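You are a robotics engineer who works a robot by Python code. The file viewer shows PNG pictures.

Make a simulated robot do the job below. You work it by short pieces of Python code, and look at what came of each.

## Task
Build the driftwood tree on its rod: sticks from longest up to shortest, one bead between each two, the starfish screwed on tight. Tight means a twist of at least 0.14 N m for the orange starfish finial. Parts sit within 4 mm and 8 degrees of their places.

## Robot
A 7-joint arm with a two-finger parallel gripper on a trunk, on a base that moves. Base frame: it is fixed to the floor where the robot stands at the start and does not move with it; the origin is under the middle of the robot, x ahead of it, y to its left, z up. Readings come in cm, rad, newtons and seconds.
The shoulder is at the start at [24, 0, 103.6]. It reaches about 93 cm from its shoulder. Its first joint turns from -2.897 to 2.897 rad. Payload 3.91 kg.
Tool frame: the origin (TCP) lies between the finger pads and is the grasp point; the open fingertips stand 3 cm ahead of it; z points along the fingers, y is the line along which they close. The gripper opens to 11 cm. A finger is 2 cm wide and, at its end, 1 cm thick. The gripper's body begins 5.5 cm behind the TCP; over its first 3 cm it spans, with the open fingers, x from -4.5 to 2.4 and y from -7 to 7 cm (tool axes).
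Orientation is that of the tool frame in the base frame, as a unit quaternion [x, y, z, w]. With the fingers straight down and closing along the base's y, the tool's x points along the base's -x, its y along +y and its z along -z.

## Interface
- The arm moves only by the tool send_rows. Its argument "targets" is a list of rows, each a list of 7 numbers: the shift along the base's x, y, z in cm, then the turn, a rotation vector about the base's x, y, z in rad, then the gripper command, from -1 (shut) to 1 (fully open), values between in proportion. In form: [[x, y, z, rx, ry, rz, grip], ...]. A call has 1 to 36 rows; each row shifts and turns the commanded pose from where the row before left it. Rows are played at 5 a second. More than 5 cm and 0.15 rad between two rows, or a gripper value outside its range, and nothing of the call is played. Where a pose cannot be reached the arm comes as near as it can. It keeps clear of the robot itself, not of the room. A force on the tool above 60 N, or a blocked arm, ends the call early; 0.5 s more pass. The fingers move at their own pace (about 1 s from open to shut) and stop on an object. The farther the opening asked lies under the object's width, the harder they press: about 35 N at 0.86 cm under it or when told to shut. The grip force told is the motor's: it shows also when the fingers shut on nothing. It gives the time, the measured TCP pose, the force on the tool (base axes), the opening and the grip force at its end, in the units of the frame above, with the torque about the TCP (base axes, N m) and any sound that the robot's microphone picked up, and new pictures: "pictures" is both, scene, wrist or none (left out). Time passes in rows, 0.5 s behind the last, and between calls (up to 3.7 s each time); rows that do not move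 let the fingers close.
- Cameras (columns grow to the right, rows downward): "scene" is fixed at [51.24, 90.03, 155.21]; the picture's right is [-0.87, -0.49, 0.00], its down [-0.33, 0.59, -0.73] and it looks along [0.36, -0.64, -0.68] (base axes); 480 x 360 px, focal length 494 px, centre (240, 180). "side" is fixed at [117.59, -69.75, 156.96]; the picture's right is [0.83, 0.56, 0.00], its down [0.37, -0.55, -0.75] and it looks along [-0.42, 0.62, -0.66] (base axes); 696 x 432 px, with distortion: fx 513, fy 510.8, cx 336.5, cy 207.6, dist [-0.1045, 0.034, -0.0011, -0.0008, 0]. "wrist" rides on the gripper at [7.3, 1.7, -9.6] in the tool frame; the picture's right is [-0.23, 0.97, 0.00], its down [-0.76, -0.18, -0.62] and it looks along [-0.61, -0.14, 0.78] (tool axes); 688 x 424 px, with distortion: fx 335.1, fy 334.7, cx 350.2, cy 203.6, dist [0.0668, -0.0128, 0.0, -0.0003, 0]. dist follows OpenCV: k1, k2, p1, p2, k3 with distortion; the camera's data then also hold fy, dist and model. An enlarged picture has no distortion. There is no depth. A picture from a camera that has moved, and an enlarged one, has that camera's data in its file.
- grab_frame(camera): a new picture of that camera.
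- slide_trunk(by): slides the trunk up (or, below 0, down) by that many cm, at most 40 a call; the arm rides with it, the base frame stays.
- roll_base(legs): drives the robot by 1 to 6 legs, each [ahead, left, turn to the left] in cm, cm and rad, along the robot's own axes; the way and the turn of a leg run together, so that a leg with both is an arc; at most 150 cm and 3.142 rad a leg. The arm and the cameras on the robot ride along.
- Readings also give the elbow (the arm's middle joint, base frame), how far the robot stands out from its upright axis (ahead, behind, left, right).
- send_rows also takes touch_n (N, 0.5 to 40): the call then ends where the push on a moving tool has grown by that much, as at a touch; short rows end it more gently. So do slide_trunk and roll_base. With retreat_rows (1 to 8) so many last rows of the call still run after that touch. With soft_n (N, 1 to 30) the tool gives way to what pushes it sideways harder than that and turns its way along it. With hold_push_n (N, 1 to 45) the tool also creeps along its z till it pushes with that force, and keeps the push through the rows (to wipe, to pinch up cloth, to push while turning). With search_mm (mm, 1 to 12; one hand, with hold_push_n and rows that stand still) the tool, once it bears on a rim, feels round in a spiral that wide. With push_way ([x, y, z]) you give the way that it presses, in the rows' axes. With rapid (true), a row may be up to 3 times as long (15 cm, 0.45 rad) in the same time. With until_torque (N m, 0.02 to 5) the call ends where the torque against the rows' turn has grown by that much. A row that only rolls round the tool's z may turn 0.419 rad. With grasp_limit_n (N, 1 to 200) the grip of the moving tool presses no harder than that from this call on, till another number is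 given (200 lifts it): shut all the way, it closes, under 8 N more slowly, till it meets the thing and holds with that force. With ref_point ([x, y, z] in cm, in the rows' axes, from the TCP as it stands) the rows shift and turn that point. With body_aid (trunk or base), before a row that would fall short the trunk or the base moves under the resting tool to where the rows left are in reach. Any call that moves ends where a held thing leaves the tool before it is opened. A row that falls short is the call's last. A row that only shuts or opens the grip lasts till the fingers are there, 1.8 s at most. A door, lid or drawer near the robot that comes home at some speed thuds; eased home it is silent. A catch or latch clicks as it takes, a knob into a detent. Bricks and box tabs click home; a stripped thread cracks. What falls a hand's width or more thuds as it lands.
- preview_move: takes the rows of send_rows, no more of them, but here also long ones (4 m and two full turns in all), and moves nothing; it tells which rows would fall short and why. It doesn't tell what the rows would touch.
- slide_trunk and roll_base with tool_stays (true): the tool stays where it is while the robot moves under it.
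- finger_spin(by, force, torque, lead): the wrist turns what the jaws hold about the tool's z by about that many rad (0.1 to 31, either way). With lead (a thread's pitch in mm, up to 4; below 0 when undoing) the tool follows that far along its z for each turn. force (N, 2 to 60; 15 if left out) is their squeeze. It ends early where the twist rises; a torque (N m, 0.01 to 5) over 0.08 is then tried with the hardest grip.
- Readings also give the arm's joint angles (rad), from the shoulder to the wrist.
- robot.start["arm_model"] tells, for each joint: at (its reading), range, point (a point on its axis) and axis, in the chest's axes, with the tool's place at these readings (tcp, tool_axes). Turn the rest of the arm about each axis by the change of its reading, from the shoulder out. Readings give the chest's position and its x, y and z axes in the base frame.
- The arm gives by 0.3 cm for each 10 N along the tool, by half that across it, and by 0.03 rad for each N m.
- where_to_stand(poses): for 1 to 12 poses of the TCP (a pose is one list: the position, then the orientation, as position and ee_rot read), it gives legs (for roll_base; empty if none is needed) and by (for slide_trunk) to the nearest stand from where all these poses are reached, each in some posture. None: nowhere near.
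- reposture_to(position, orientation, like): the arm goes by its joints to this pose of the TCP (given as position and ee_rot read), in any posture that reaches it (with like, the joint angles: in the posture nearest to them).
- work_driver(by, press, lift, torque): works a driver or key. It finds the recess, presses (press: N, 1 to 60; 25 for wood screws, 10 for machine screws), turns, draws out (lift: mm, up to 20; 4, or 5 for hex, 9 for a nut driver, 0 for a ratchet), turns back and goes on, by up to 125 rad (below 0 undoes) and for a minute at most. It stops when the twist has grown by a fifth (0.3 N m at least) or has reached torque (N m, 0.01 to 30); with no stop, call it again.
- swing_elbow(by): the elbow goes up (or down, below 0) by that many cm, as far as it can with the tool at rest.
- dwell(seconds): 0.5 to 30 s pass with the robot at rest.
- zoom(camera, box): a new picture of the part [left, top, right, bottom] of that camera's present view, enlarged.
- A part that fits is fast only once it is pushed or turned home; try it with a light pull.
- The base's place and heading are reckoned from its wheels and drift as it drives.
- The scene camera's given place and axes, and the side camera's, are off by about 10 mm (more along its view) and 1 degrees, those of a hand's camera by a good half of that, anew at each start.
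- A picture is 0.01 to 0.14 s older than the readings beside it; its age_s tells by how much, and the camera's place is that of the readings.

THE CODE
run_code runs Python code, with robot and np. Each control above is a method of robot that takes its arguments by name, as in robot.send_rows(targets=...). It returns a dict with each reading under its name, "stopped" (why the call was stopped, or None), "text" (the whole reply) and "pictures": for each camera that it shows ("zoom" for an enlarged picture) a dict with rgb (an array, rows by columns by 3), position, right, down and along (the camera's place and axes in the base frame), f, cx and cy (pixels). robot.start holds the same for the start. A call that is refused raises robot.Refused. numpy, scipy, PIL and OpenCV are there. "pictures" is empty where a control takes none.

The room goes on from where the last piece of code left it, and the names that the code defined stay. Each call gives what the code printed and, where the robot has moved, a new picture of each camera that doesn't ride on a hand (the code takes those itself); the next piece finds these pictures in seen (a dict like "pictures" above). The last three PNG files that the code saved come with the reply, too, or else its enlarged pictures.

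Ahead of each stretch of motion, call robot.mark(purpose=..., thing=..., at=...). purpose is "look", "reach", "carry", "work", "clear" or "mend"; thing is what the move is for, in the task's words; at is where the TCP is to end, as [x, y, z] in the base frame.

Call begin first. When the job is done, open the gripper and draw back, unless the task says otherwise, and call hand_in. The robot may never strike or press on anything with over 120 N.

Request:
begin()

```text
The code runs in /workdir/runs/start0.
clock: 0.0
position: [43.8, -36.73, 104.07]
ee_rot: [0.0, 1.0, 0.0, -0.001]
contact_force: [0.8, -0.6, 0.8]
ft_torque: [-0.01, -0.01, -0.01]
opening: 11.02
gripper_force: 0.1
joint angles: [2.018, 1.663, -1.068, 1.937, 1.859, -2.0, 0.007]
elbow: [11.45, -33.49, 108.58]
trunk travel left (down, up): [-55.1, 13.1]
robot x, y, heading: [0.11, 0.06, 0.001]
stands out: [48.2, 34.0, 34.0, 43.7]
chest position: [13.91, -0.12, 103.61]
chest axes: [[1.0, 0.0, 0.0], [0.0, 1.0, 0.0], [0.0, 0.0, 1.0]]
at 0 s; pictures: scene, side
```

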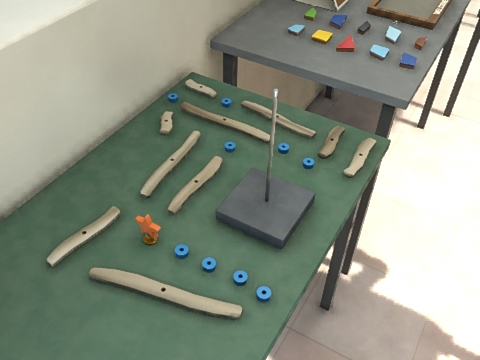

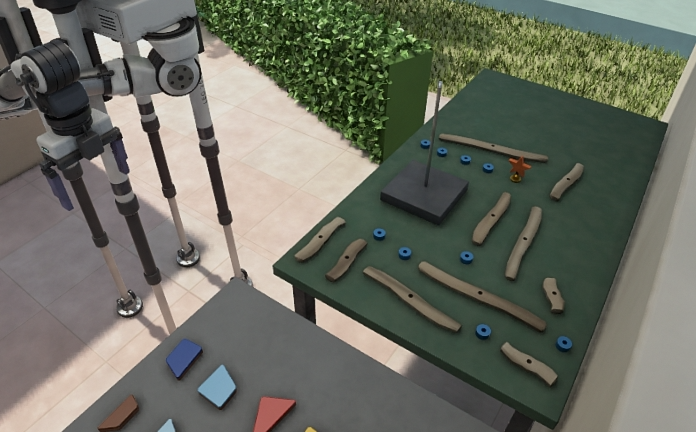

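```python
import pprint
print(robot.start.keys())
for k,v in robot.start.items():
    if k not in('pictures','text'): print(k,v)
print(robot.start['text'])
for k,p in robot.start['pictures'].items():
    print(k,{a:b for a,b in p.items() if a!='rgb'})
r=robot.zoom(camera='scene',box=[20,60,400,345])
print({a:b for a,b in r['pictures']['zoom'].items() if a!='rgb'}, r['pictures']['zoom']['rgb'].shape)
r=robot.zoom(camera='side',box=[270,60,680,400])
print({a:b for a,b in r['pictures']['zoom'].items() if a!='rgb'}, r['pictures']['zoom']['rgb'].shape)
```

```text
dict_keys(['stopped', 'text', 'clock', 'position', 'ee_rot', 'contact_force', 'ft_torque', 'opening', 'gripper_force', 'joint angles', 'elbow', 'trunk travel left (down, up)', 'robot x, y, heading', 'stands out', 'chest position', 'chest axes', 'pictures', 'arm_model'])
stopped None
clock 0.0
position [43.8, -36.73, 104.07]
ee_rot [0.0, 1.0, 0.0, -0.001]
contact_force [0.8, -0.6, 0.8]
ft_torque [-0.01, -0.01, -0.01]
opening 11.02
gripper_force 0.1
joint angles [2.018, 1.663, -1.068, 1.937, 1.859, -2.0, 0.007]
elbow [11.45, -33.49, 108.58]
trunk travel left (down, up) [-55.1, 13.1]
robot x, y, heading [0.11, 0.06, 0.001]
stands out [48.2, 34.0, 34.0, 43.7]
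chest position [13.91, -0.12, 103.61]
chest axes [[1.0, 0.0, 0.0], [0.0, 1.0, 0.0], [0.0, 0.0, 1.0]]
arm_model {'at': [2.01743, 1.66295, -1.06744, 1.93679, 1.85825, -1.99927, 0.00698], 'range': [[-2.86234, 2.86234], [-1.15192, 2.16421], [-2.56563, 2.56563], [0.03491, 2.56563], [-2.86234, 2.86234], [-2.00713, 2.00713], [-3.00197, 3.00197]], 'point': [[10.0, 0.0, 10.0], [10.0, 0.0, 0.0], [5.36, -9.7, 0.99], [-2.63, -33.53, 5.01], [7.46, -36.85, 10.7], [29.72, -36.71, 20.88], [29.72, -36.71, 13.88]], 'axis': [[0.0, 0.0, -1.0], [-0.9019, 0.4319, 0.0], [-0.43, -0.8981, 0.092], [-0.4003, 0.281, 0.8722], [0.9095, 0.0056, 0.4156], [0.0062, -1.0, -0.0001], [0.0001, 0.0001, -1.0]], 'slides': [False, False, False, False, False, False, False], 'tcp': [29.72, -36.71, 0.38], 'tool_axes': [[-1.0, 0.0008, -0.0001], [0.0008, 1.0, 0.0001], [0.0001, 0.0001, -1.0]]}
clock: 0.0
position: [43.8, -36.73, 104.07]
ee_rot: [0.0, 1.0, 0.0, -0.001]
contact_force: [0.8, -0.6, 0.8]
ft_torque: [-0.01, -0.01, -0.01]
opening: 11.02
gripper_force: 0.1
joint angles: [2.018, 1.663, -1.068, 1.937, 1.859, -2.0, 0.007]
elbow: [11.45, -33.49, 108.58]
trunk travel left (down, up): [-55.1, 13.1]
robot x, y, heading: [0.11, 0.06, 0.001]
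stands out: [48.2, 34.0, 34.0, 43.7]
chest position: [13.91, -0.12, 103.61]
chest axes: [[1.0, 0.0, 0.0], [0.0, 1.0, 0.0], [0.0, 0.0, 1.0]]
scene {'position': array([ 51.24,  90.03, 155.21]), 'right': array([-0.8713, -0.4907,  0.    ]), 'down': array([-0.334 ,  0.593 , -0.7327]), 'along': array([ 0.3595, -0.6384, -0.6806]), 'f': 494.5, 'cx': 240.0, 'cy': 180.0, 'age_s': 0.026}
wrist {'position': array([ 36.43, -35.07, 113.47]), 'right': array([2.269e-01, 9.740e-01, 6.000e-04]), 'down': array([ 0.7617, -0.1778,  0.6231]), 'along': array([ 0.607 , -0.1409, -0.7821]), 'f': 335.1, 'cx': 350.2, 'cy': 203.6, 'fy': 334.7, 'dist': array([ 0.0668, -0.0128,  0.    , -0.0003,  0.    ]), 'model': 'radial', 'age_s': 0.024}
side {'position': array([117.59, -69.75, 156.96]), 'right': array([0.8296, 0.5584, 0.    ]), 'down': array([ 0.3693, -0.5487, -0.75  ]), 'along': array([-0.4188,  0.6222, -0.6614]), 'f': 513.0, 'cx': 336.5, 'cy': 207.6, 'fy': 510.8, 'dist': array([-0.1045,  0.034 , -0.0011, -0.0008,  0.    ]), 'model': 'radial', 'age_s': 0.024}
{'position': array([ 51.24,  90.03, 155.21]), 'right': array([-0.8713, -0.4907,  0.    ]), 'down': array([-0.334 ,  0.593 , -0.7327]), 'along': array([ 0.3595, -0.6384, -0.6806]), 'f': 624.7, 'cx': 277.9, 'cy': 151.6, 'age_s': 0.026} (360, 480, 3)
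{'position': array([117.59, -69.75, 156.96]), 'right': array([0.8296, 0.5584, 0.    ]), 'down': array([ 0.3693, -0.5487, -0.75  ]), 'along': array([-0.4188,  0.6222, -0.6614]), 'f': 617.1, 'cx': 228.1, 'cy': 187.2, 'age_s': 0.024} (434, 696, 3)
at 0 s; pictures: 002_zoom.png, 003_zoom.png
```

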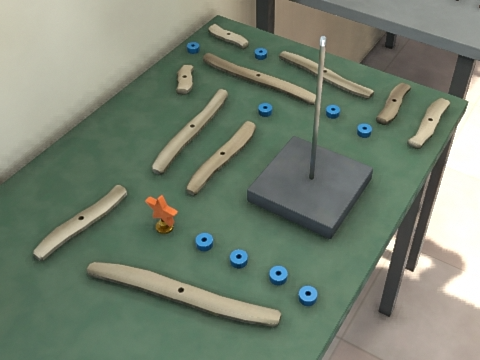

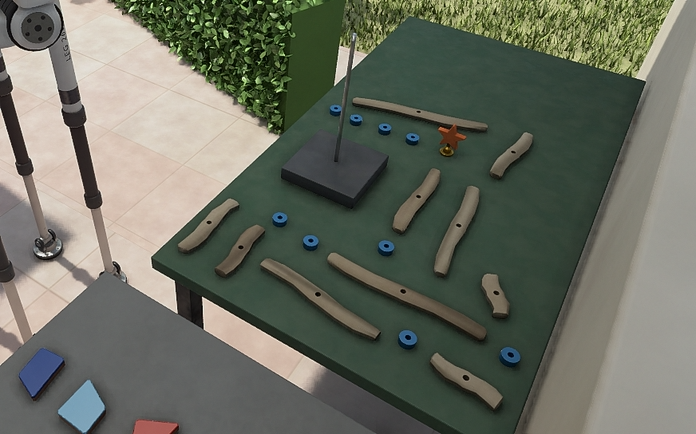

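```python
import cv2, numpy as np
from PIL import Image
def Z(cam,cx,cy,w):
    W,H={'scene':(480,360),'side':(696,432),'wrist':(688,424)}[cam]
    h=w*H/W
    l=min(max(cx-w/2,0),W-w); t=min(max(cy-h/2,0),H-h)
    return robot.zoom(camera=cam,box=[l,t,l+w,t+h])['pictures']['zoom']
def save(name,ims,cols=2):
    ims=[i['rgb'] if isinstance(i,dict) else i for i in ims]
    h=max(i.shape[0] for i in ims); w=max(i.shape[1] for i in ims)
    rows=(len(ims)+cols-1)//cols
    out=np.zeros((rows*h,min(cols,len(ims))*w,3),np.uint8)
    for k,i in enumerate(ims):
        out[(k//cols)*h:(k//cols)*h+i.shape[0],(k%cols)*w:(k%cols)*w+i.shape[1]]=i
    Image.fromarray(out).save(name)
a=[Z('scene',276,100,60),Z('scene',150,230,70),Z('scene',266,205,110),Z('scene',222,270,110)]
save('a.png',a)
b=[Z('side',440,95,100),Z('side',518,168,100),Z('side',425,190,130),Z('side',460,155,116)]
save('b.png',b)
```

```text
at 0 s; pictures: a.png, b.png
```

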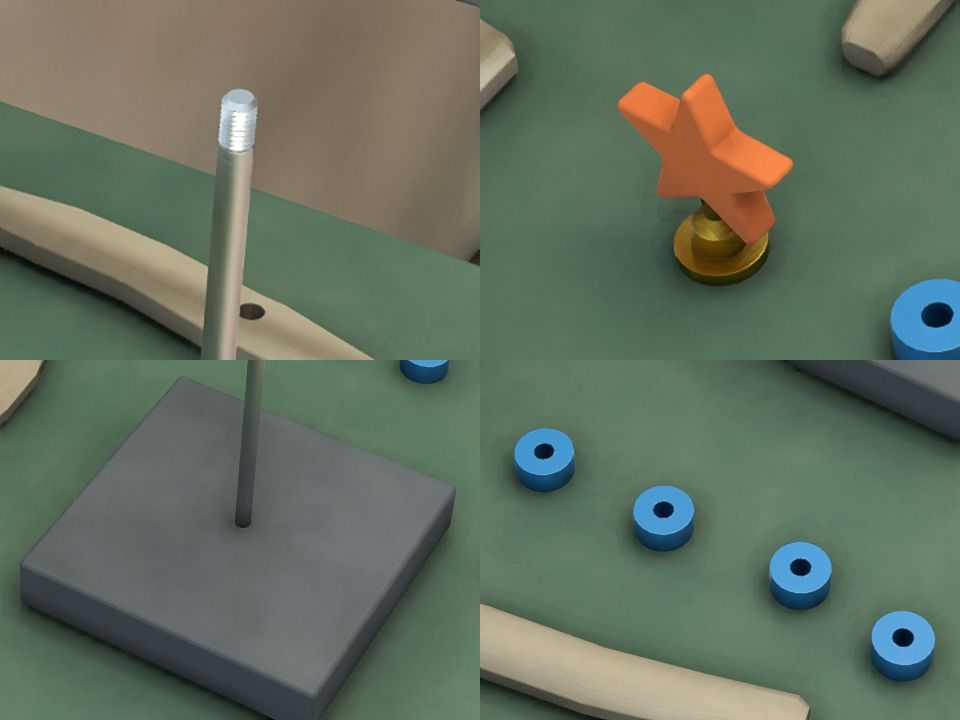

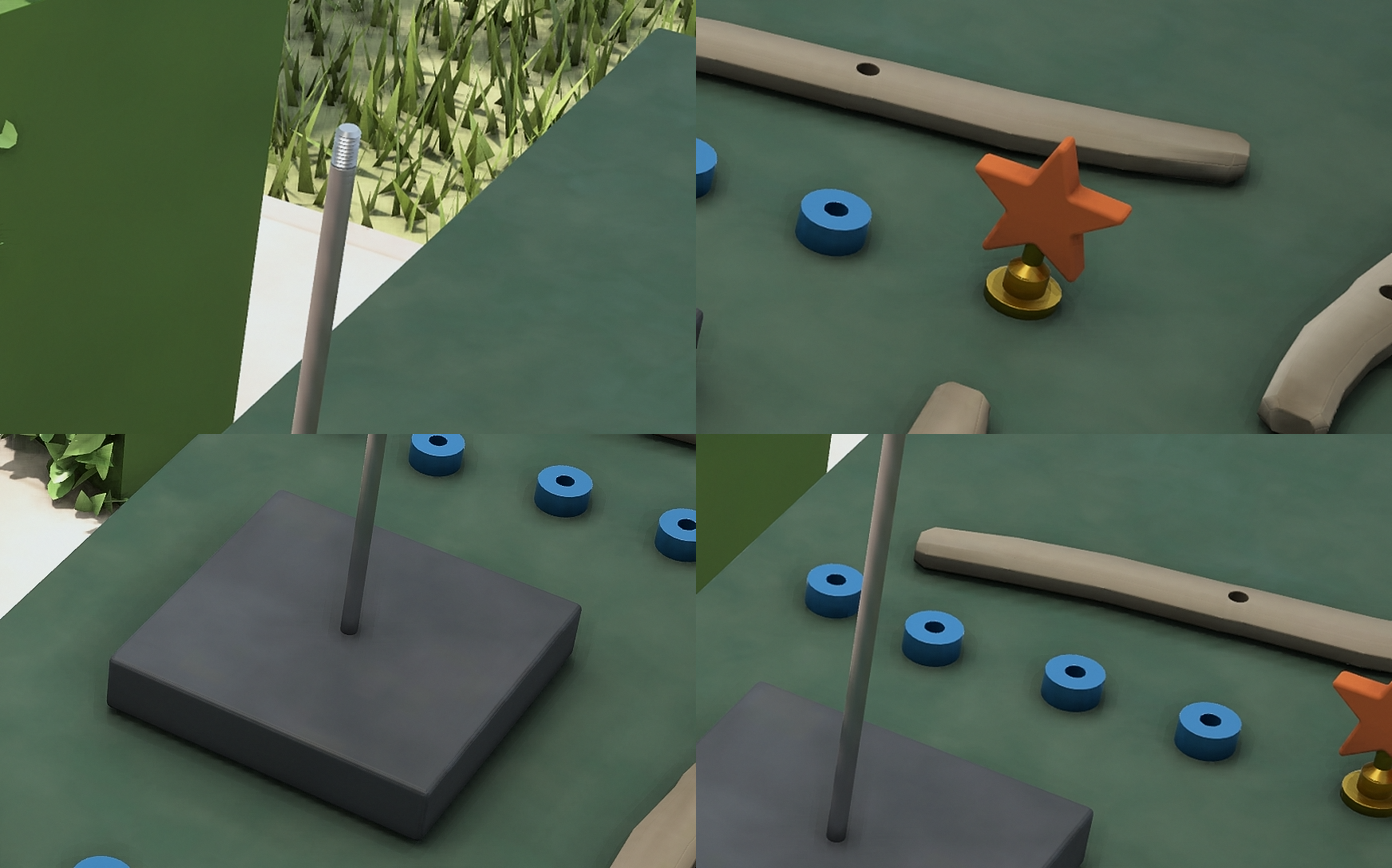

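```python
approx={
'sA':((163.5,290),(493,148)),'sB':((84,233),(569,180)),'sC':((172,160),(525,242)),'sD':((196,181),(492,218)),
'sE':((224,120),(481,292)),'sF':((277,117),(411,295)),'sG':((332,140),(346,258)),'sH':((361,155),(321,239)),
'sI':((166,121),(555,293)),'sJ':((201,87),(529,361)),
'b1':((181,249),(488,166)),'b2':((209,262),(466,158)),'b3':((240,275),(442,150)),'b4':((264,291),(425,142)),
'b5':((230,145),(467,256)),'b6':((284,146),(405,251)),'b7':((308,161),(379,232)),'b8':((226,101),(483,329)),'b9':((173,96),(564,342))}
zs={}
for n,(p,q) in approx.items():
    zs[n]=(Z('scene',*p,60),Z('side',*q,87))
def hole(z,c=None,rad=40):
    im=z['rgb'].astype(float); g=im.max(2)
    H,W=g.shape
    if c is None:c=(W/2,H/2)
    x0,y0=int(c[0]-rad),int(c[1]-rad)
    sub=cv2.GaussianBlur(g,(0,0),1.0)[y0:y0+2*rad,x0:x0+2*rad]
    hi=np.percentile(sub,80)
    m=(sub<0.62*hi).astype(np.uint8)
    n,l,st,ce=cv2.connectedComponentsWithStats(m)
    best=None
    for i in range(1,n):
        if st[i,4]<40 or st[i,4]>1500: continue
        d=np.hypot(*(ce[i]-rad))
        if best is None or d<best[0]: best=(d,i)
    if best is None: return None
    cs,_=cv2.findContours((l==best[1]).astype(np.uint8),cv2.RETR_EXTERNAL,cv2.CHAIN_APPROX_NONE)
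    e=cv2.fitEllipse(cs[0])
    return (e[0][0]+x0+.5,e[0][1]+y0+.5),(e[1][0]+1,e[1][1]+1),e[2]
hs={};tiles=[]
for n in approx:
    hs[n]=[]
    for z in zs[n]:
        e=hole(z); hs[n].append(e)
        im=z['rgb'].copy()
        if e: cv2.ellipse(im,((e[0][0]-.5,e[0][1]-.5),e[1],e[2]),(255,0,0),1)
        H,W=im.shape[:2]
        t=im[H//2-70:H//2+70,W//2-70:W//2+70].copy(); cv2.putText(t,n,(2,14),0,.5,(255,255,0))
        tiles.append(t)
    print(n,[None if e is None else np.round([*e[0],*e[1]],1).tolist() for e in hs[n]])
save('a.png',tiles,8)
```

```text
sA [[238.9, 177.3, 33.4, 41.0], [344.5, 201.3, 14.2, 26.9]]
sB [[242.3, 177.8, 27.2, 39.2], [338.6, 211.6, 15.9, 30.2]]
sC [[242.4, 178.0, 20.1, 31.4], [345.1, 189.5, 21.2, 34.9]]
sD [[241.9, 183.5, 22.3, 32.6], [353.5, 194.7, 19.9, 33.0]]
sE [[244.2, 176.4, 16.5, 27.9], [338.5, 220.6, 27.3, 38.2]]
sF [[243.5, 176.0, 16.6, 26.4], [343.2, 220.9, 29.7, 38.3]]
sG [[240.5, 176.2, 18.4, 30.8], [355.1, 210.4, 26.1, 35.7]]
sH [[238.3, 178.0, 19.1, 31.5], [345.2, 198.2, 23.5, 33.9]]
sI [[241.7, 177.2, 16.5, 28.3], [338.3, 214.7, 25.1, 38.7]]
sJ [[240.3, 178.5, 13.5, 25.5], [344.2, 217.4, 31.6, 43.6]]
b1 [[245.5, 185.6, 29.0, 37.4], [348.3, 222.4, 16.4, 28.5]]
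b2 [[240.5, 189.1, 30.6, 37.8], [344.4, 220.2, 15.9, 27.8]]
b3 [[244.0, 190.5, 32.3, 38.8], [347.6, 223.0, 15.6, 27.2]]
b4 [[239.8, 191.2, 34.3, 39.9], [350.8, 222.3, 15.0, 26.4]]
b5 [[240.3, 181.1, 18.7, 29.9], [344.5, 213.8, 24.1, 35.1]]
b6 [[238.4, 184.6, 19.0, 29.5], [345.9, 221.1, 24.5, 34.8]]
b7 [[245.9, 184.3, 19.9, 30.9], [350.2, 220.7, 23.0, 33.2]]
b8 [[243.9, 178.8, 14.8, 26.3], [349.5, 222.6, 30.7, 40.5]]
b9 [[239.3, 180.7, 14.8, 25.9], [348.3, 216.5, 29.1, 42.5]]
at 0 s; pictures: a.png
```

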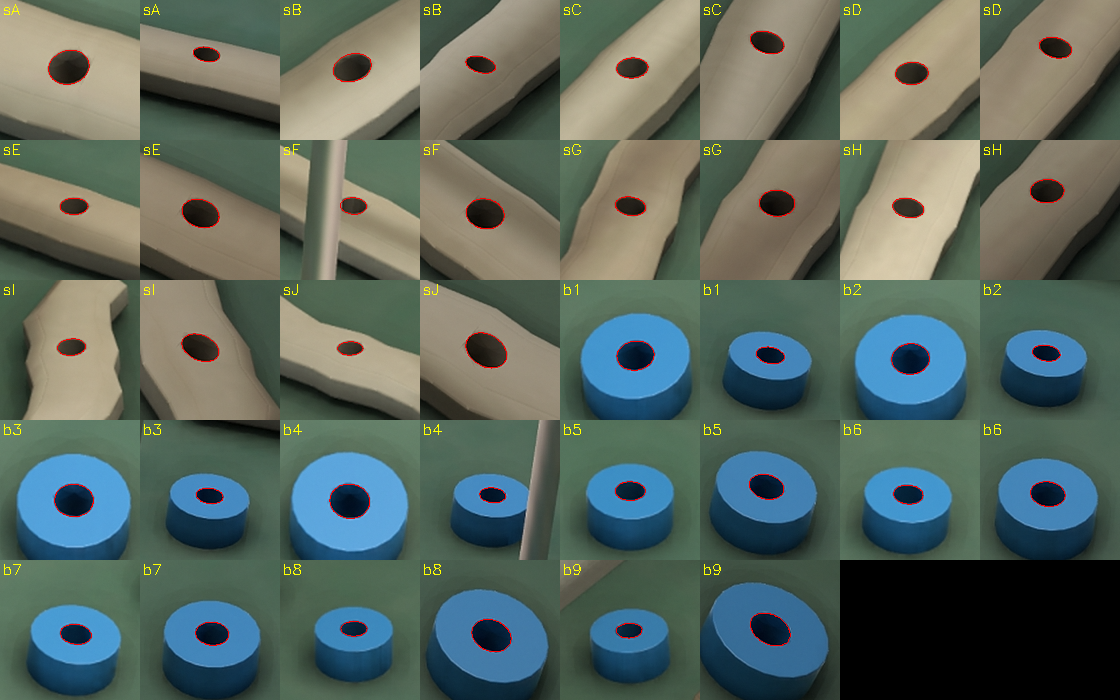

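```python
from scipy.spatial.transform import Rotation as Rot
from scipy.optimize import least_squares
def Rcam(p): 
    R=np.array([p['right'],p['down'],p['along']],float).T
    u,s,v=np.linalg.svd(R); return u@v
def nrm(p,uv):
    uv=np.asarray(uv,float)
    if p.get('dist') is not None:
        K=np.array([[p['f'],0,p['cx']],[0,p.get('fy',p['f']),p['cy']],[0,0,1]])
        return cv2.undistortPoints(uv.reshape(1,1,2),K,np.array(p['dist'],float)).ravel()
    return np.array([(uv[0]-p['cx'])/p['f'],(uv[1]-p['cy'])/p.get('fy',p['f'])])
def ray(p,uv):
    n=nrm(p,uv); d=Rcam(p)@np.array([n[0],n[1],1]); return np.array(p['position'],float),d/np.linalg.norm(d)
def tri(rs):
    A=np.zeros((3,3));b=np.zeros(3)
    for o,d in rs:
        M=np.eye(3)-np.outer(d,d);A+=M;b+=M@o
    X=np.linalg.solve(A,b)
    return X,[np.linalg.norm(np.cross(X-o,d)) for o,d in rs]
obs={}
for n in approx:
    obs[n]=[nrm(zs[n][i],hs[n][i][0]) for i in (0,1)]
    X,e=tri([ray(zs[n][i],hs[n][i][0]) for i in (0,1)])
    dia=[hs[n][i][1][1]/zs[n][i]['f']*((X-zs[n][i]['position'])@zs[n][i]['along']) for i in (0,1)]
    print(n,X.round(2),np.round(e,2),np.round(dia,2))
ex={'rodtop':((a[0],(239,97)),(b[0],(348,129))),'rodbot':((a[2],(243.5,522-360)),(b[2],(349.5,629-434))),
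'c1':((a[2],(21,567-360)),(b[2],(581,607-434))),'c2':((a[2],(183,377-360)),(b[2],(429,794-434))),
'c3':((a[2],(455,488-360)),(b[2],(110,660-434))),'c4':((a[2],(316,697-360)),(b[2],(280,490-434))),
'star':((a[1],(706-480,78)),(b[1],(1070-696,140)))}
for n,v in ex.items():
    X,e=tri([ray(*v[0]),ray(*v[1])]); print(n,X.round(2),np.round(e,2)); obs[n]=[nrm(*v[0]),nrm(*v[1])]
w=robot.start['pictures']['wrist']
save('a.png',[w])
save('b.png',[Z('side',85,160,180)])
```

```text
sA [89.2  50.35 77.87] [0.61 0.61] [0.95 0.94]
sB [111.05  47.2   78.13] [0.83 0.83] [1.   1.01]
sC [108.67  19.47  78.19] [0.78 0.78] [0.94 0.99]
sD [99.74 22.88 78.07] [0.69 0.69] [0.93 0.97]
sE [106.14  -0.64  78.26] [0.74 0.74] [0.92 0.96]
sF [94.86 -8.95 78.15] [0.62 0.62] [0.87 0.95]
sG [78.75 -7.18 77.93] [0.54 0.54] [0.97 0.94]
sH [70.53 -5.19 77.81] [0.5 0.5] [0.96 0.93]
sI [118.84   7.57  78.39] [0.88 0.88] [0.92 1.01]
sJ [119.67 -10.56  78.5 ] [0.88 0.88] [0.91 1.01]
b1 [91.64 40.75 77.71] [0.63 0.63] [0.93 0.95]
b2 [85.21 40.83 77.63] [0.58 0.58] [0.92 0.93]
b3 [78.43 40.49 77.57] [0.53 0.53] [0.92 0.93]
b4 [72.91 41.47 77.51] [0.5 0.5] [0.92 0.92]
b5 [99.76  7.52 77.94] [0.69 0.69] [0.93 0.95]
b6 [88.09  1.25 77.81] [0.6 0.6] [0.91 0.93]
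b7 [80.52  3.31 77.71] [0.55 0.55] [0.93 0.92]
b8 [110.15  -8.53  78.16] [0.78 0.78] [0.91 0.97]
b9 [123.99  -2.86  78.3 ] [0.94 0.94] [0.9  1.02]
rodtop [ 82.25  21.49 107.37] [0.27 0.27]
rodbot [82.45 21.84 79.6 ] [0.51 0.51]
c1 [90.45 29.65 79.34] [0.57 0.57]
c2 [90.18 13.79 79.55] [0.5 0.5]
c3 [74.43 14.13 79.29] [0.52 0.52]
c4 [74.65 29.94 79.29] [0.44 0.44]
star [99.12 40.86 83.97] [0.5 0.5]
at 0 s; pictures: a.png, b.png
```

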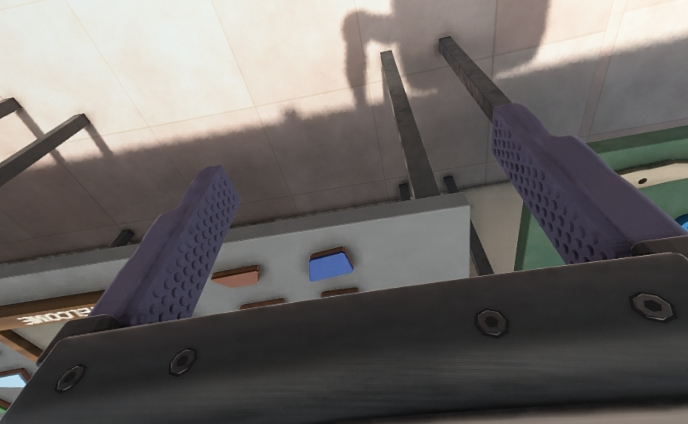

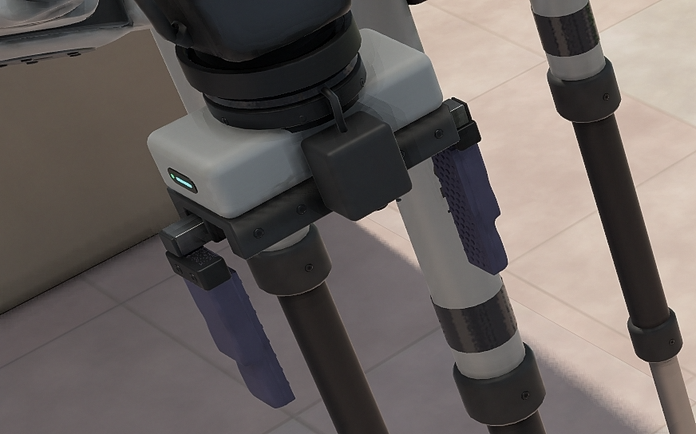

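```python
cam0={k:robot.start['pictures'][k] for k in('scene','side')}
names=list(obs)
def campose(k,d):
    return np.array(cam0[k]['position'])+d[:3], Rot.from_rotvec(d[3:]).as_matrix()@Rcam(cam0[k])
def pr(o,R,X):
    v=R.T@(X-o); return v[:2]/v[2]
X0=[]
for n in names:
    rs=[]
    for i,k in enumerate(cam0):
        d=Rcam(cam0[k])@np.r_[obs[n][i],1]; rs.append((np.array(cam0[k]['position']),d/np.linalg.norm(d)))
    X0.append(tri(rs)[0])
def res(v):
    r=[];P=dict(zip(names,v[12:].reshape(-1,3)))
    for i,k in enumerate(cam0):
        d=v[6*i:6*i+6];o,R=campose(k,d)
        r+=list(d[:3]/0.8)+list(d[3:]/0.012)
        for n in names:
            s=0.00015 if n[0] in 'sb' and n!='star' else 0.0008
            r+=list((pr(o,R,P[n])-obs[n][i])/s)
    zb=np.array([P['b%d'%i][2] for i in range(1,10)]); r+=list((zb-zb.mean())/0.01)
    r+=list((P['rodtop'][:2]-P['rodbot'][:2])/0.05)
    return np.array(r)
sol=least_squares(res,np.r_[np.zeros(12),np.ravel(X0)])
print(sol.cost,sol.x[:12].round(4))
P=dict(zip(names,sol.x[12:].reshape(-1,3)))
for n in names: print(n,P[n].round(2))
cal={k:sol.x[6*i:6*i+6] for i,k in enumerate(cam0)}
def fix(p,k):
    o,R=campose(k,cal[k]); q=dict(p); q['position']=o;q['right'],q['down'],q['along']=R.T; return q
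def proj(p,X):
    X=np.asarray(X,float); v=(X-p['position'])@Rcam(p); x=v[...,0]/v[...,2]; y=v[...,1]/v[...,2]
    if p.get('dist') is not None:
        k1,k2,p1,p2,k3=p['dist']; r2=x*x+y*y; s=1+k1*r2+k2*r2**2+k3*r2**3
        x,y=x*s+2*p1*x*y+p2*(r2+2*x*x), y*s+p1*(r2+2*y*y)+2*p2*x*y
    return np.stack([p['f']*x+p['cx'],p.get('fy',p['f'])*y+p['cy']],-1)
def ortho(k,x0,x1,y0,y1,z,s=14):
    # picture: up=+x, left=+y
    xs=x1-(np.arange(int((x1-x0)*s))+.5)/s; ys=y1-(np.arange(int((y1-y0)*s))+.5)/s
    G=np.stack([*np.meshgrid(xs,ys,indexing='ij'),np.full((len(xs),len(ys)),z)],-1)
    out=np.zeros(G.shape[:2]+(3,),np.uint8)
    for t in tilesZ[k]:
        uv=proj(fix(t,k),G)-.5; H,W=t['rgb'].shape[:2]
        m=(uv[...,0]>1)&(uv[...,0]<W-2)&(uv[...,1]>1)&(uv[...,1]<H-2)
        im=cv2.remap(t['rgb'],uv[...,0].astype('f4'),uv[...,1].astype('f4'),cv2.INTER_LINEAR); out[m]=im[m]
    return out
tilesZ={'scene':[Z('scene',x,y,130) for x in(90,200,320) for y in(110,195,280)],
        'side':[Z('side',x,y,170) for x in(350,510) for y in(160,255,350)]}
zt=np.mean([P['s'+c][2] for c in 'ABCDEFGHIJ'])
save('a.png',[ortho('scene',60,132,-22,62,zt-.5)]); save('b.png',[ortho('side',60,132,-22,62,zt-.5)])
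```

```text
8.188225383984175 [ 1.024e-01  3.840e-02 -2.690e-01 -2.700e-03  2.360e-02 -3.000e-04
 -1.024e-01 -3.840e-02  2.690e-01 -1.400e-03 -1.000e-04  4.500e-03]
sA [87.83 50.58 77.32]
sB [109.7   47.52  77.32]
sC [107.39  19.86  77.32]
sD [98.43 23.23 77.32]
sE [104.91  -0.28  77.31]
sF [93.61 -8.67 77.31]
sG [77.45 -7.02 77.31]
sH [69.21 -5.09 77.3 ]
sI [117.64   7.97  77.32]
sJ [118.56 -10.21  77.31]
b1 [90.29 41.02 77.11]
b2 [83.86 41.07 77.11]
b3 [77.08 40.69 77.11]
b4 [71.57 41.63 77.11]
b5 [98.49  7.87 77.11]
b6 [86.79  1.52 77.11]
b7 [79.21  3.53 77.11]
b8 [108.96  -8.19  77.11]
b9 [122.87  -2.47  77.11]
rodtop [ 81.15  22.09 106.99]
rodbot [81.15 22.09 79.06]
c1 [89.12 29.96 78.73]
c2 [88.88 14.11 78.89]
c3 [73.12 14.33 78.81]
c4 [73.31 30.13 78.85]
star [97.79 41.2  83.32]
at 0 s; pictures: a.png, b.png
```

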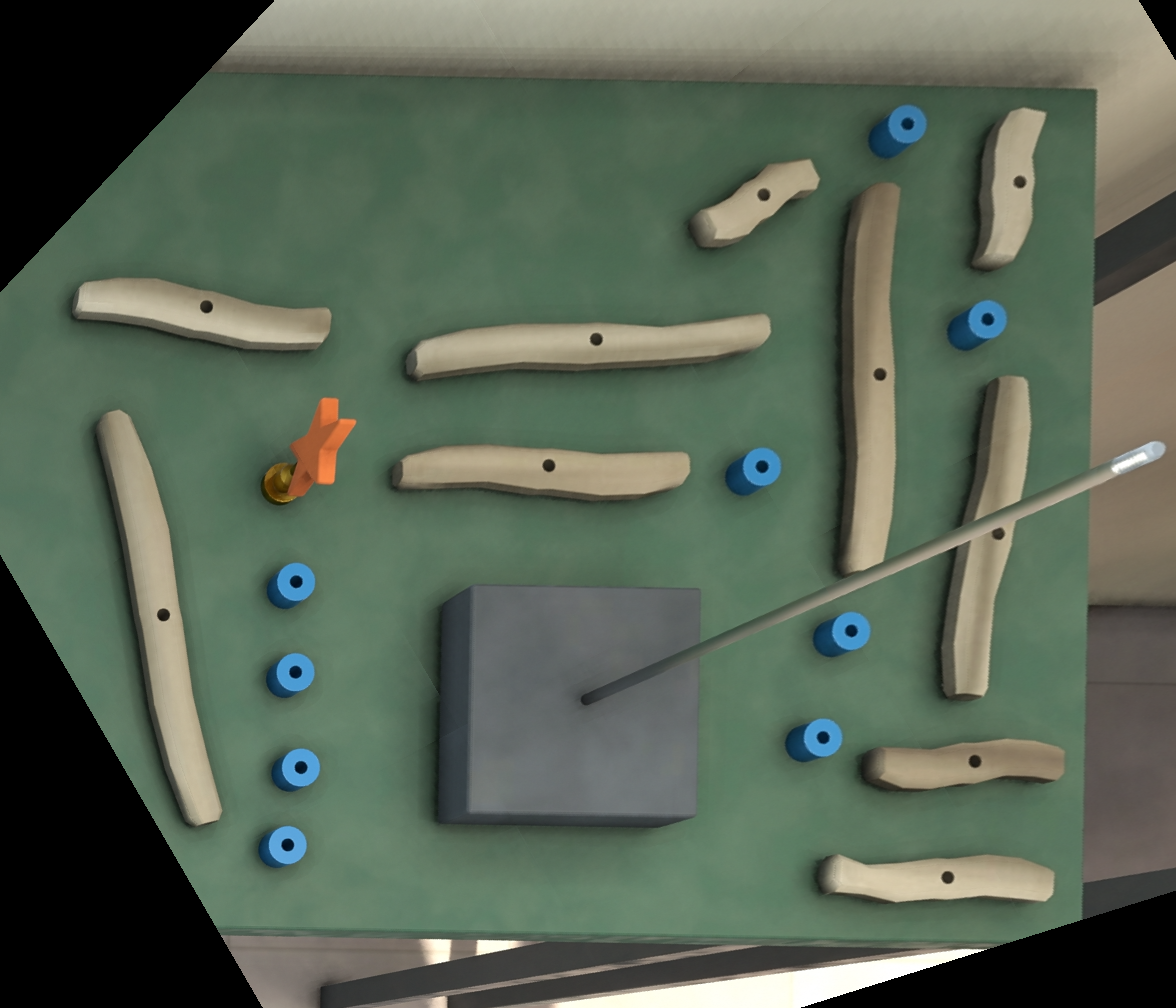

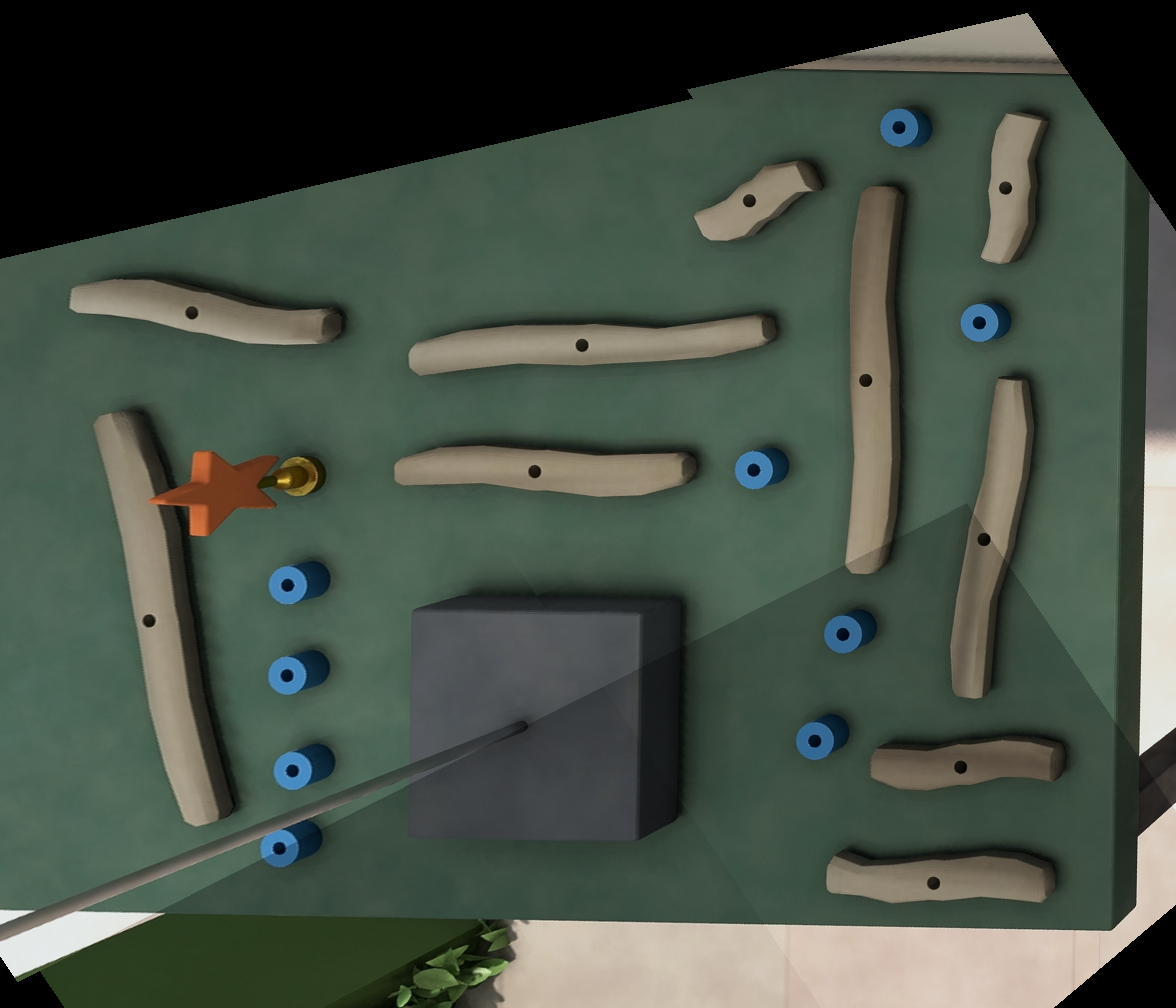

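```python
def draw(p,polys,scale=1):
    im=p['rgb'].copy()
    if scale!=1: im=cv2.resize(im,None,fx=scale,fy=scale,interpolation=cv2.INTER_CUBIC)
    for pl in polys:
        uv=proj(p,np.array(pl,float))*scale-.5
        if not np.all(np.abs(uv)<1e4): continue
        cv2.polylines(im,[np.round(uv*16).astype(np.int32)],False,(255,0,0),1,cv2.LINE_AA,4)
    return im
def circ(c,r,R=np.eye(3)):
    t=np.linspace(0,2*np.pi,49); return np.array(c)+np.c_[r*np.cos(t),r*np.sin(t),0*t]@R.T
ims=[]
for n,i,k in(('b3',0,'scene'),('b8',1,'side')):
    p=fix(zs[n][i],k); c=P[n]
    im=draw(p,[circ(c,1.3),circ(c,.45),circ(c-[0,0,1.3],1.3)],3); H,W=im.shape[:2]
    ims.append(im[H//2-240:H//2+300,W//2-270:W//2+270])
for z,k,cc in((a[0],'scene',(239,130)),(b[0],'side',(345,160))):
    p=fix(z,k); c=P['rodtop']
    im=draw(p,[circ(c,.3),circ(c-[0,0,1.4],.4),circ(c-[0,0,2.4],.4)],3)
    ims.append(im[cc[1]*3-200:cc[1]*3+340,cc[0]*3-270:cc[0]*3+270])
save('a.png',ims)
zh=Z('side',85,160,180)
def box(x0,x1,y0,y1,z0,z1):
    return [np.array(v) for v in([[x0,y0,z0],[x1,y0,z0],[x1,y1,z0],[x0,y1,z0],[x0,y0,z0],[x0,y0,z1],[x1,y0,z1],[x1,y1,z1],[x0,y1,z1],[x0,y0,z1]],[[x1,y0,z0],[x1,y0,z1]],[[x1,y1,z0],[x1,y1,z1]],[[x0,y1,z0],[x0,y1,z1]])]
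T0=np.array(robot.start['position']);R0=Rot.from_quat(robot.start['ee_rot']).as_matrix()
pl=[T0+v@R0.T for v in box(-1,1,5.51,6.51,-5.5,3)+box(-1,1,-6.51,-5.51,-5.5,3)+box(-4.5,2.4,-7,7,-8.5,-5.5)]
save('b.png',[draw(fix(zh,'side'),pl,2)])
save('c.png',[draw(w,pl+[circ(P[n],.45) for n in('sH','sG','b7')],2)])
```

```text
at 0 s; pictures: a.png, b.png, c.png
```

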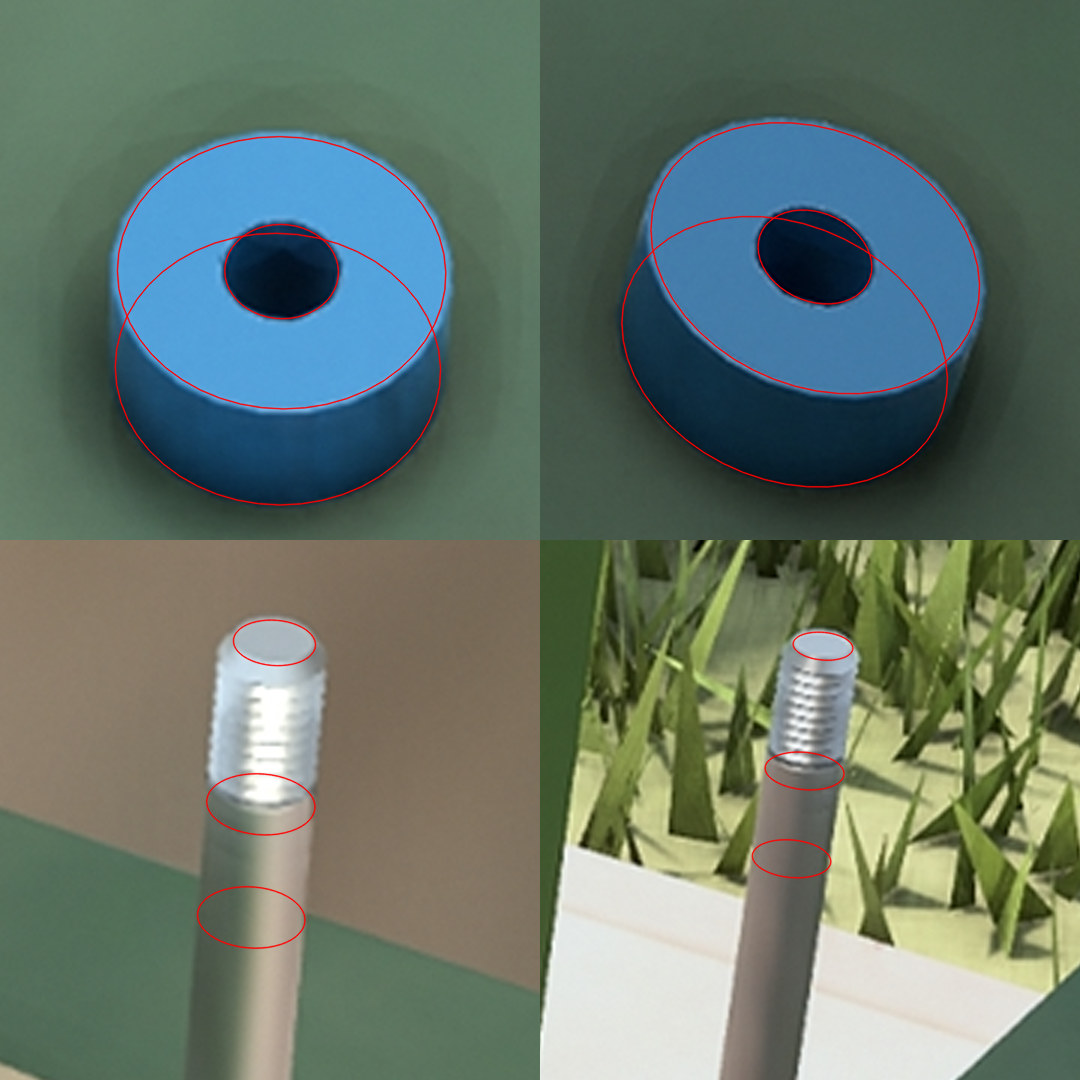

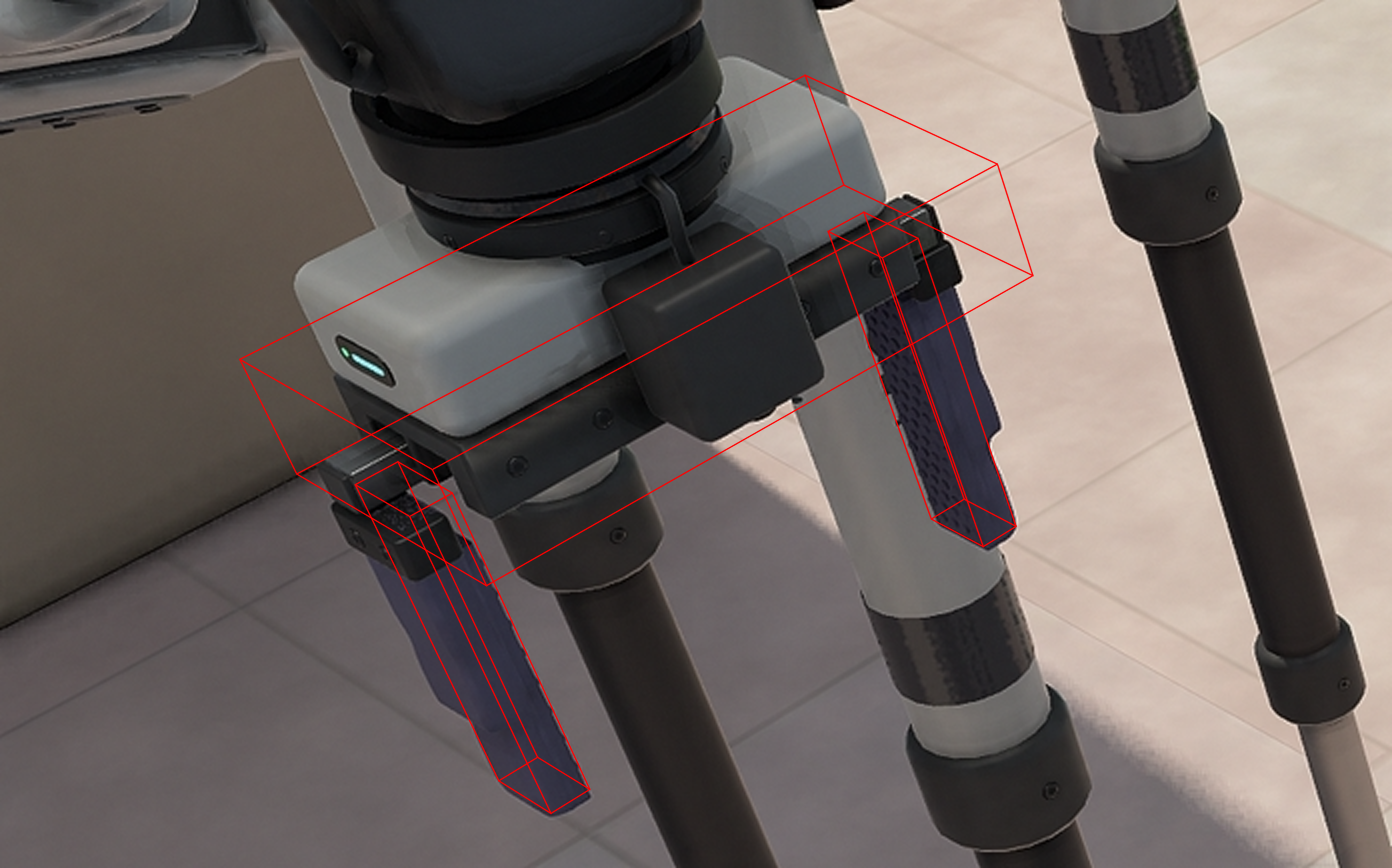

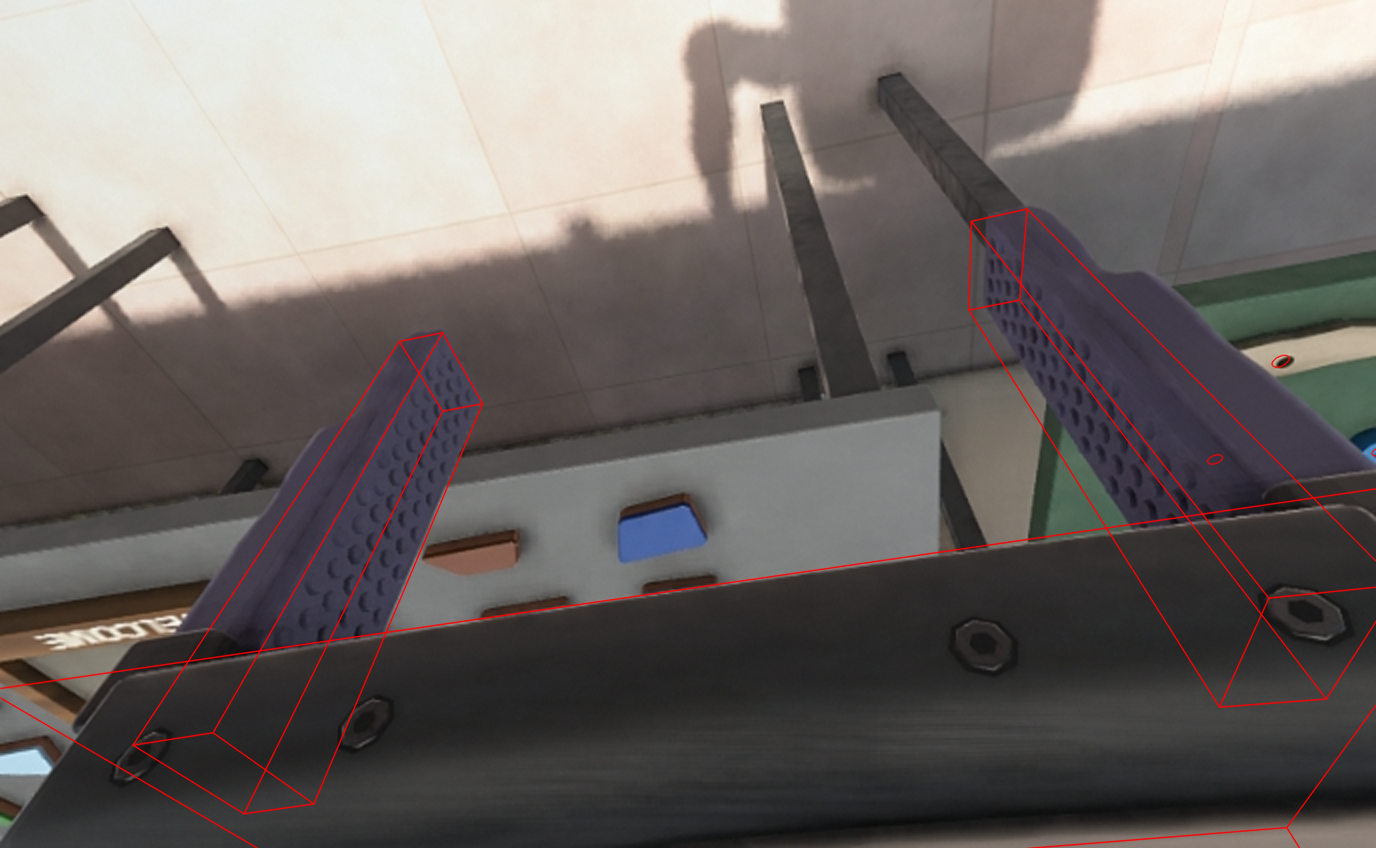

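```python
am=robot.start['arm_model']
AT=np.array(am['at']);PT=np.array(am['point']);AX=np.array(am['axis']);AX/=np.linalg.norm(AX,axis=1)[:,None];RG=np.array(am['range'])
def fk(q):
    R=np.eye(3);t=np.zeros(3);pts=[];axs=[]
    for i in range(7):
        pts.append(R@PT[i]+t);axs.append(R@AX[i])
        Ri=Rot.from_rotvec(AX[i]*(q[i]-AT[i])).as_matrix()
        t=R@(PT[i]-Ri@PT[i])+t;R=R@Ri
    return R@np.array(am['tcp'])+t,R@np.array(am['tool_axes']).T,np.array(pts),np.array(axs)
p,R,pts,axs=fk(np.zeros(7)); print(p.round(2),R.round(2),pts.round(2),axs.round(2),sep='\n')
def Rt(psi,th): return Rot.from_euler('ZY',[psi,-th],degrees=True).as_matrix()@np.diag([-1.,1,-1])
def quat(R): return Rot.from_matrix(R).as_quat().tolist()
dr=Rot.from_matrix(Rt(0,25)@R0.T).as_rotvec()
r=robot.preview_move(targets=[[20,30,15,*dr,1],[10,50,0,0,0,0,1],[0,0,-35,0,0,0,1]]); print(r)
r=robot.where_to_stand(poses=[[84,50,79]+quat(Rt(10,25)),[107,47,79]+quat(Rt(90,25)),[121,-2.5,79]+quat(Rt(0,40)),[80,22,111]+quat(Rt(0,40)),[70,41,79]+quat(Rt(0,40))]);print(r)
save('a.png',[Z('side',150,170,330)]);save('b.png',[Z('side',190,260,200)])
```

```text
[ 1.000e+01  1.000e-02 -9.251e+01]
[[-1.  0. -0.]
 [ 0.  1.  0.]
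 [ 0.  0. -1.]]
[[ 1.000e+01  0.000e+00  1.000e+01]
 [ 1.000e+01  0.000e+00  0.000e+00]
 [ 1.000e+01  0.000e+00 -1.080e+01]
 [ 1.352e+01 -0.000e+00 -3.601e+01]
 [ 1.000e+01  1.000e-02 -4.753e+01]
 [ 1.000e+01  1.000e-02 -7.201e+01]
 [ 1.000e+01  1.000e-02 -7.901e+01]]
[[ 0.  0. -1.]
 [ 0. -1.  0.]
 [-0.  0. -1.]
 [-0. -1. -0.]
 [ 0.  0. -1.]
 [-0. -1. -0.]
 [-0.  0. -1.]]
{'stopped': None, 'text': 'every row is in reach', 'every row is in reach': '', 'pictures': {}}
{'stopped': None, 'text': 'legs: [[30.0, 15.0, 0.0]]\nby: 0.0', 'legs': [[30.0, 15.0, 0.0]], 'by': 0.0, 'pictures': {}}
at 0 s; pictures: scene, side, a.png, b.png
```

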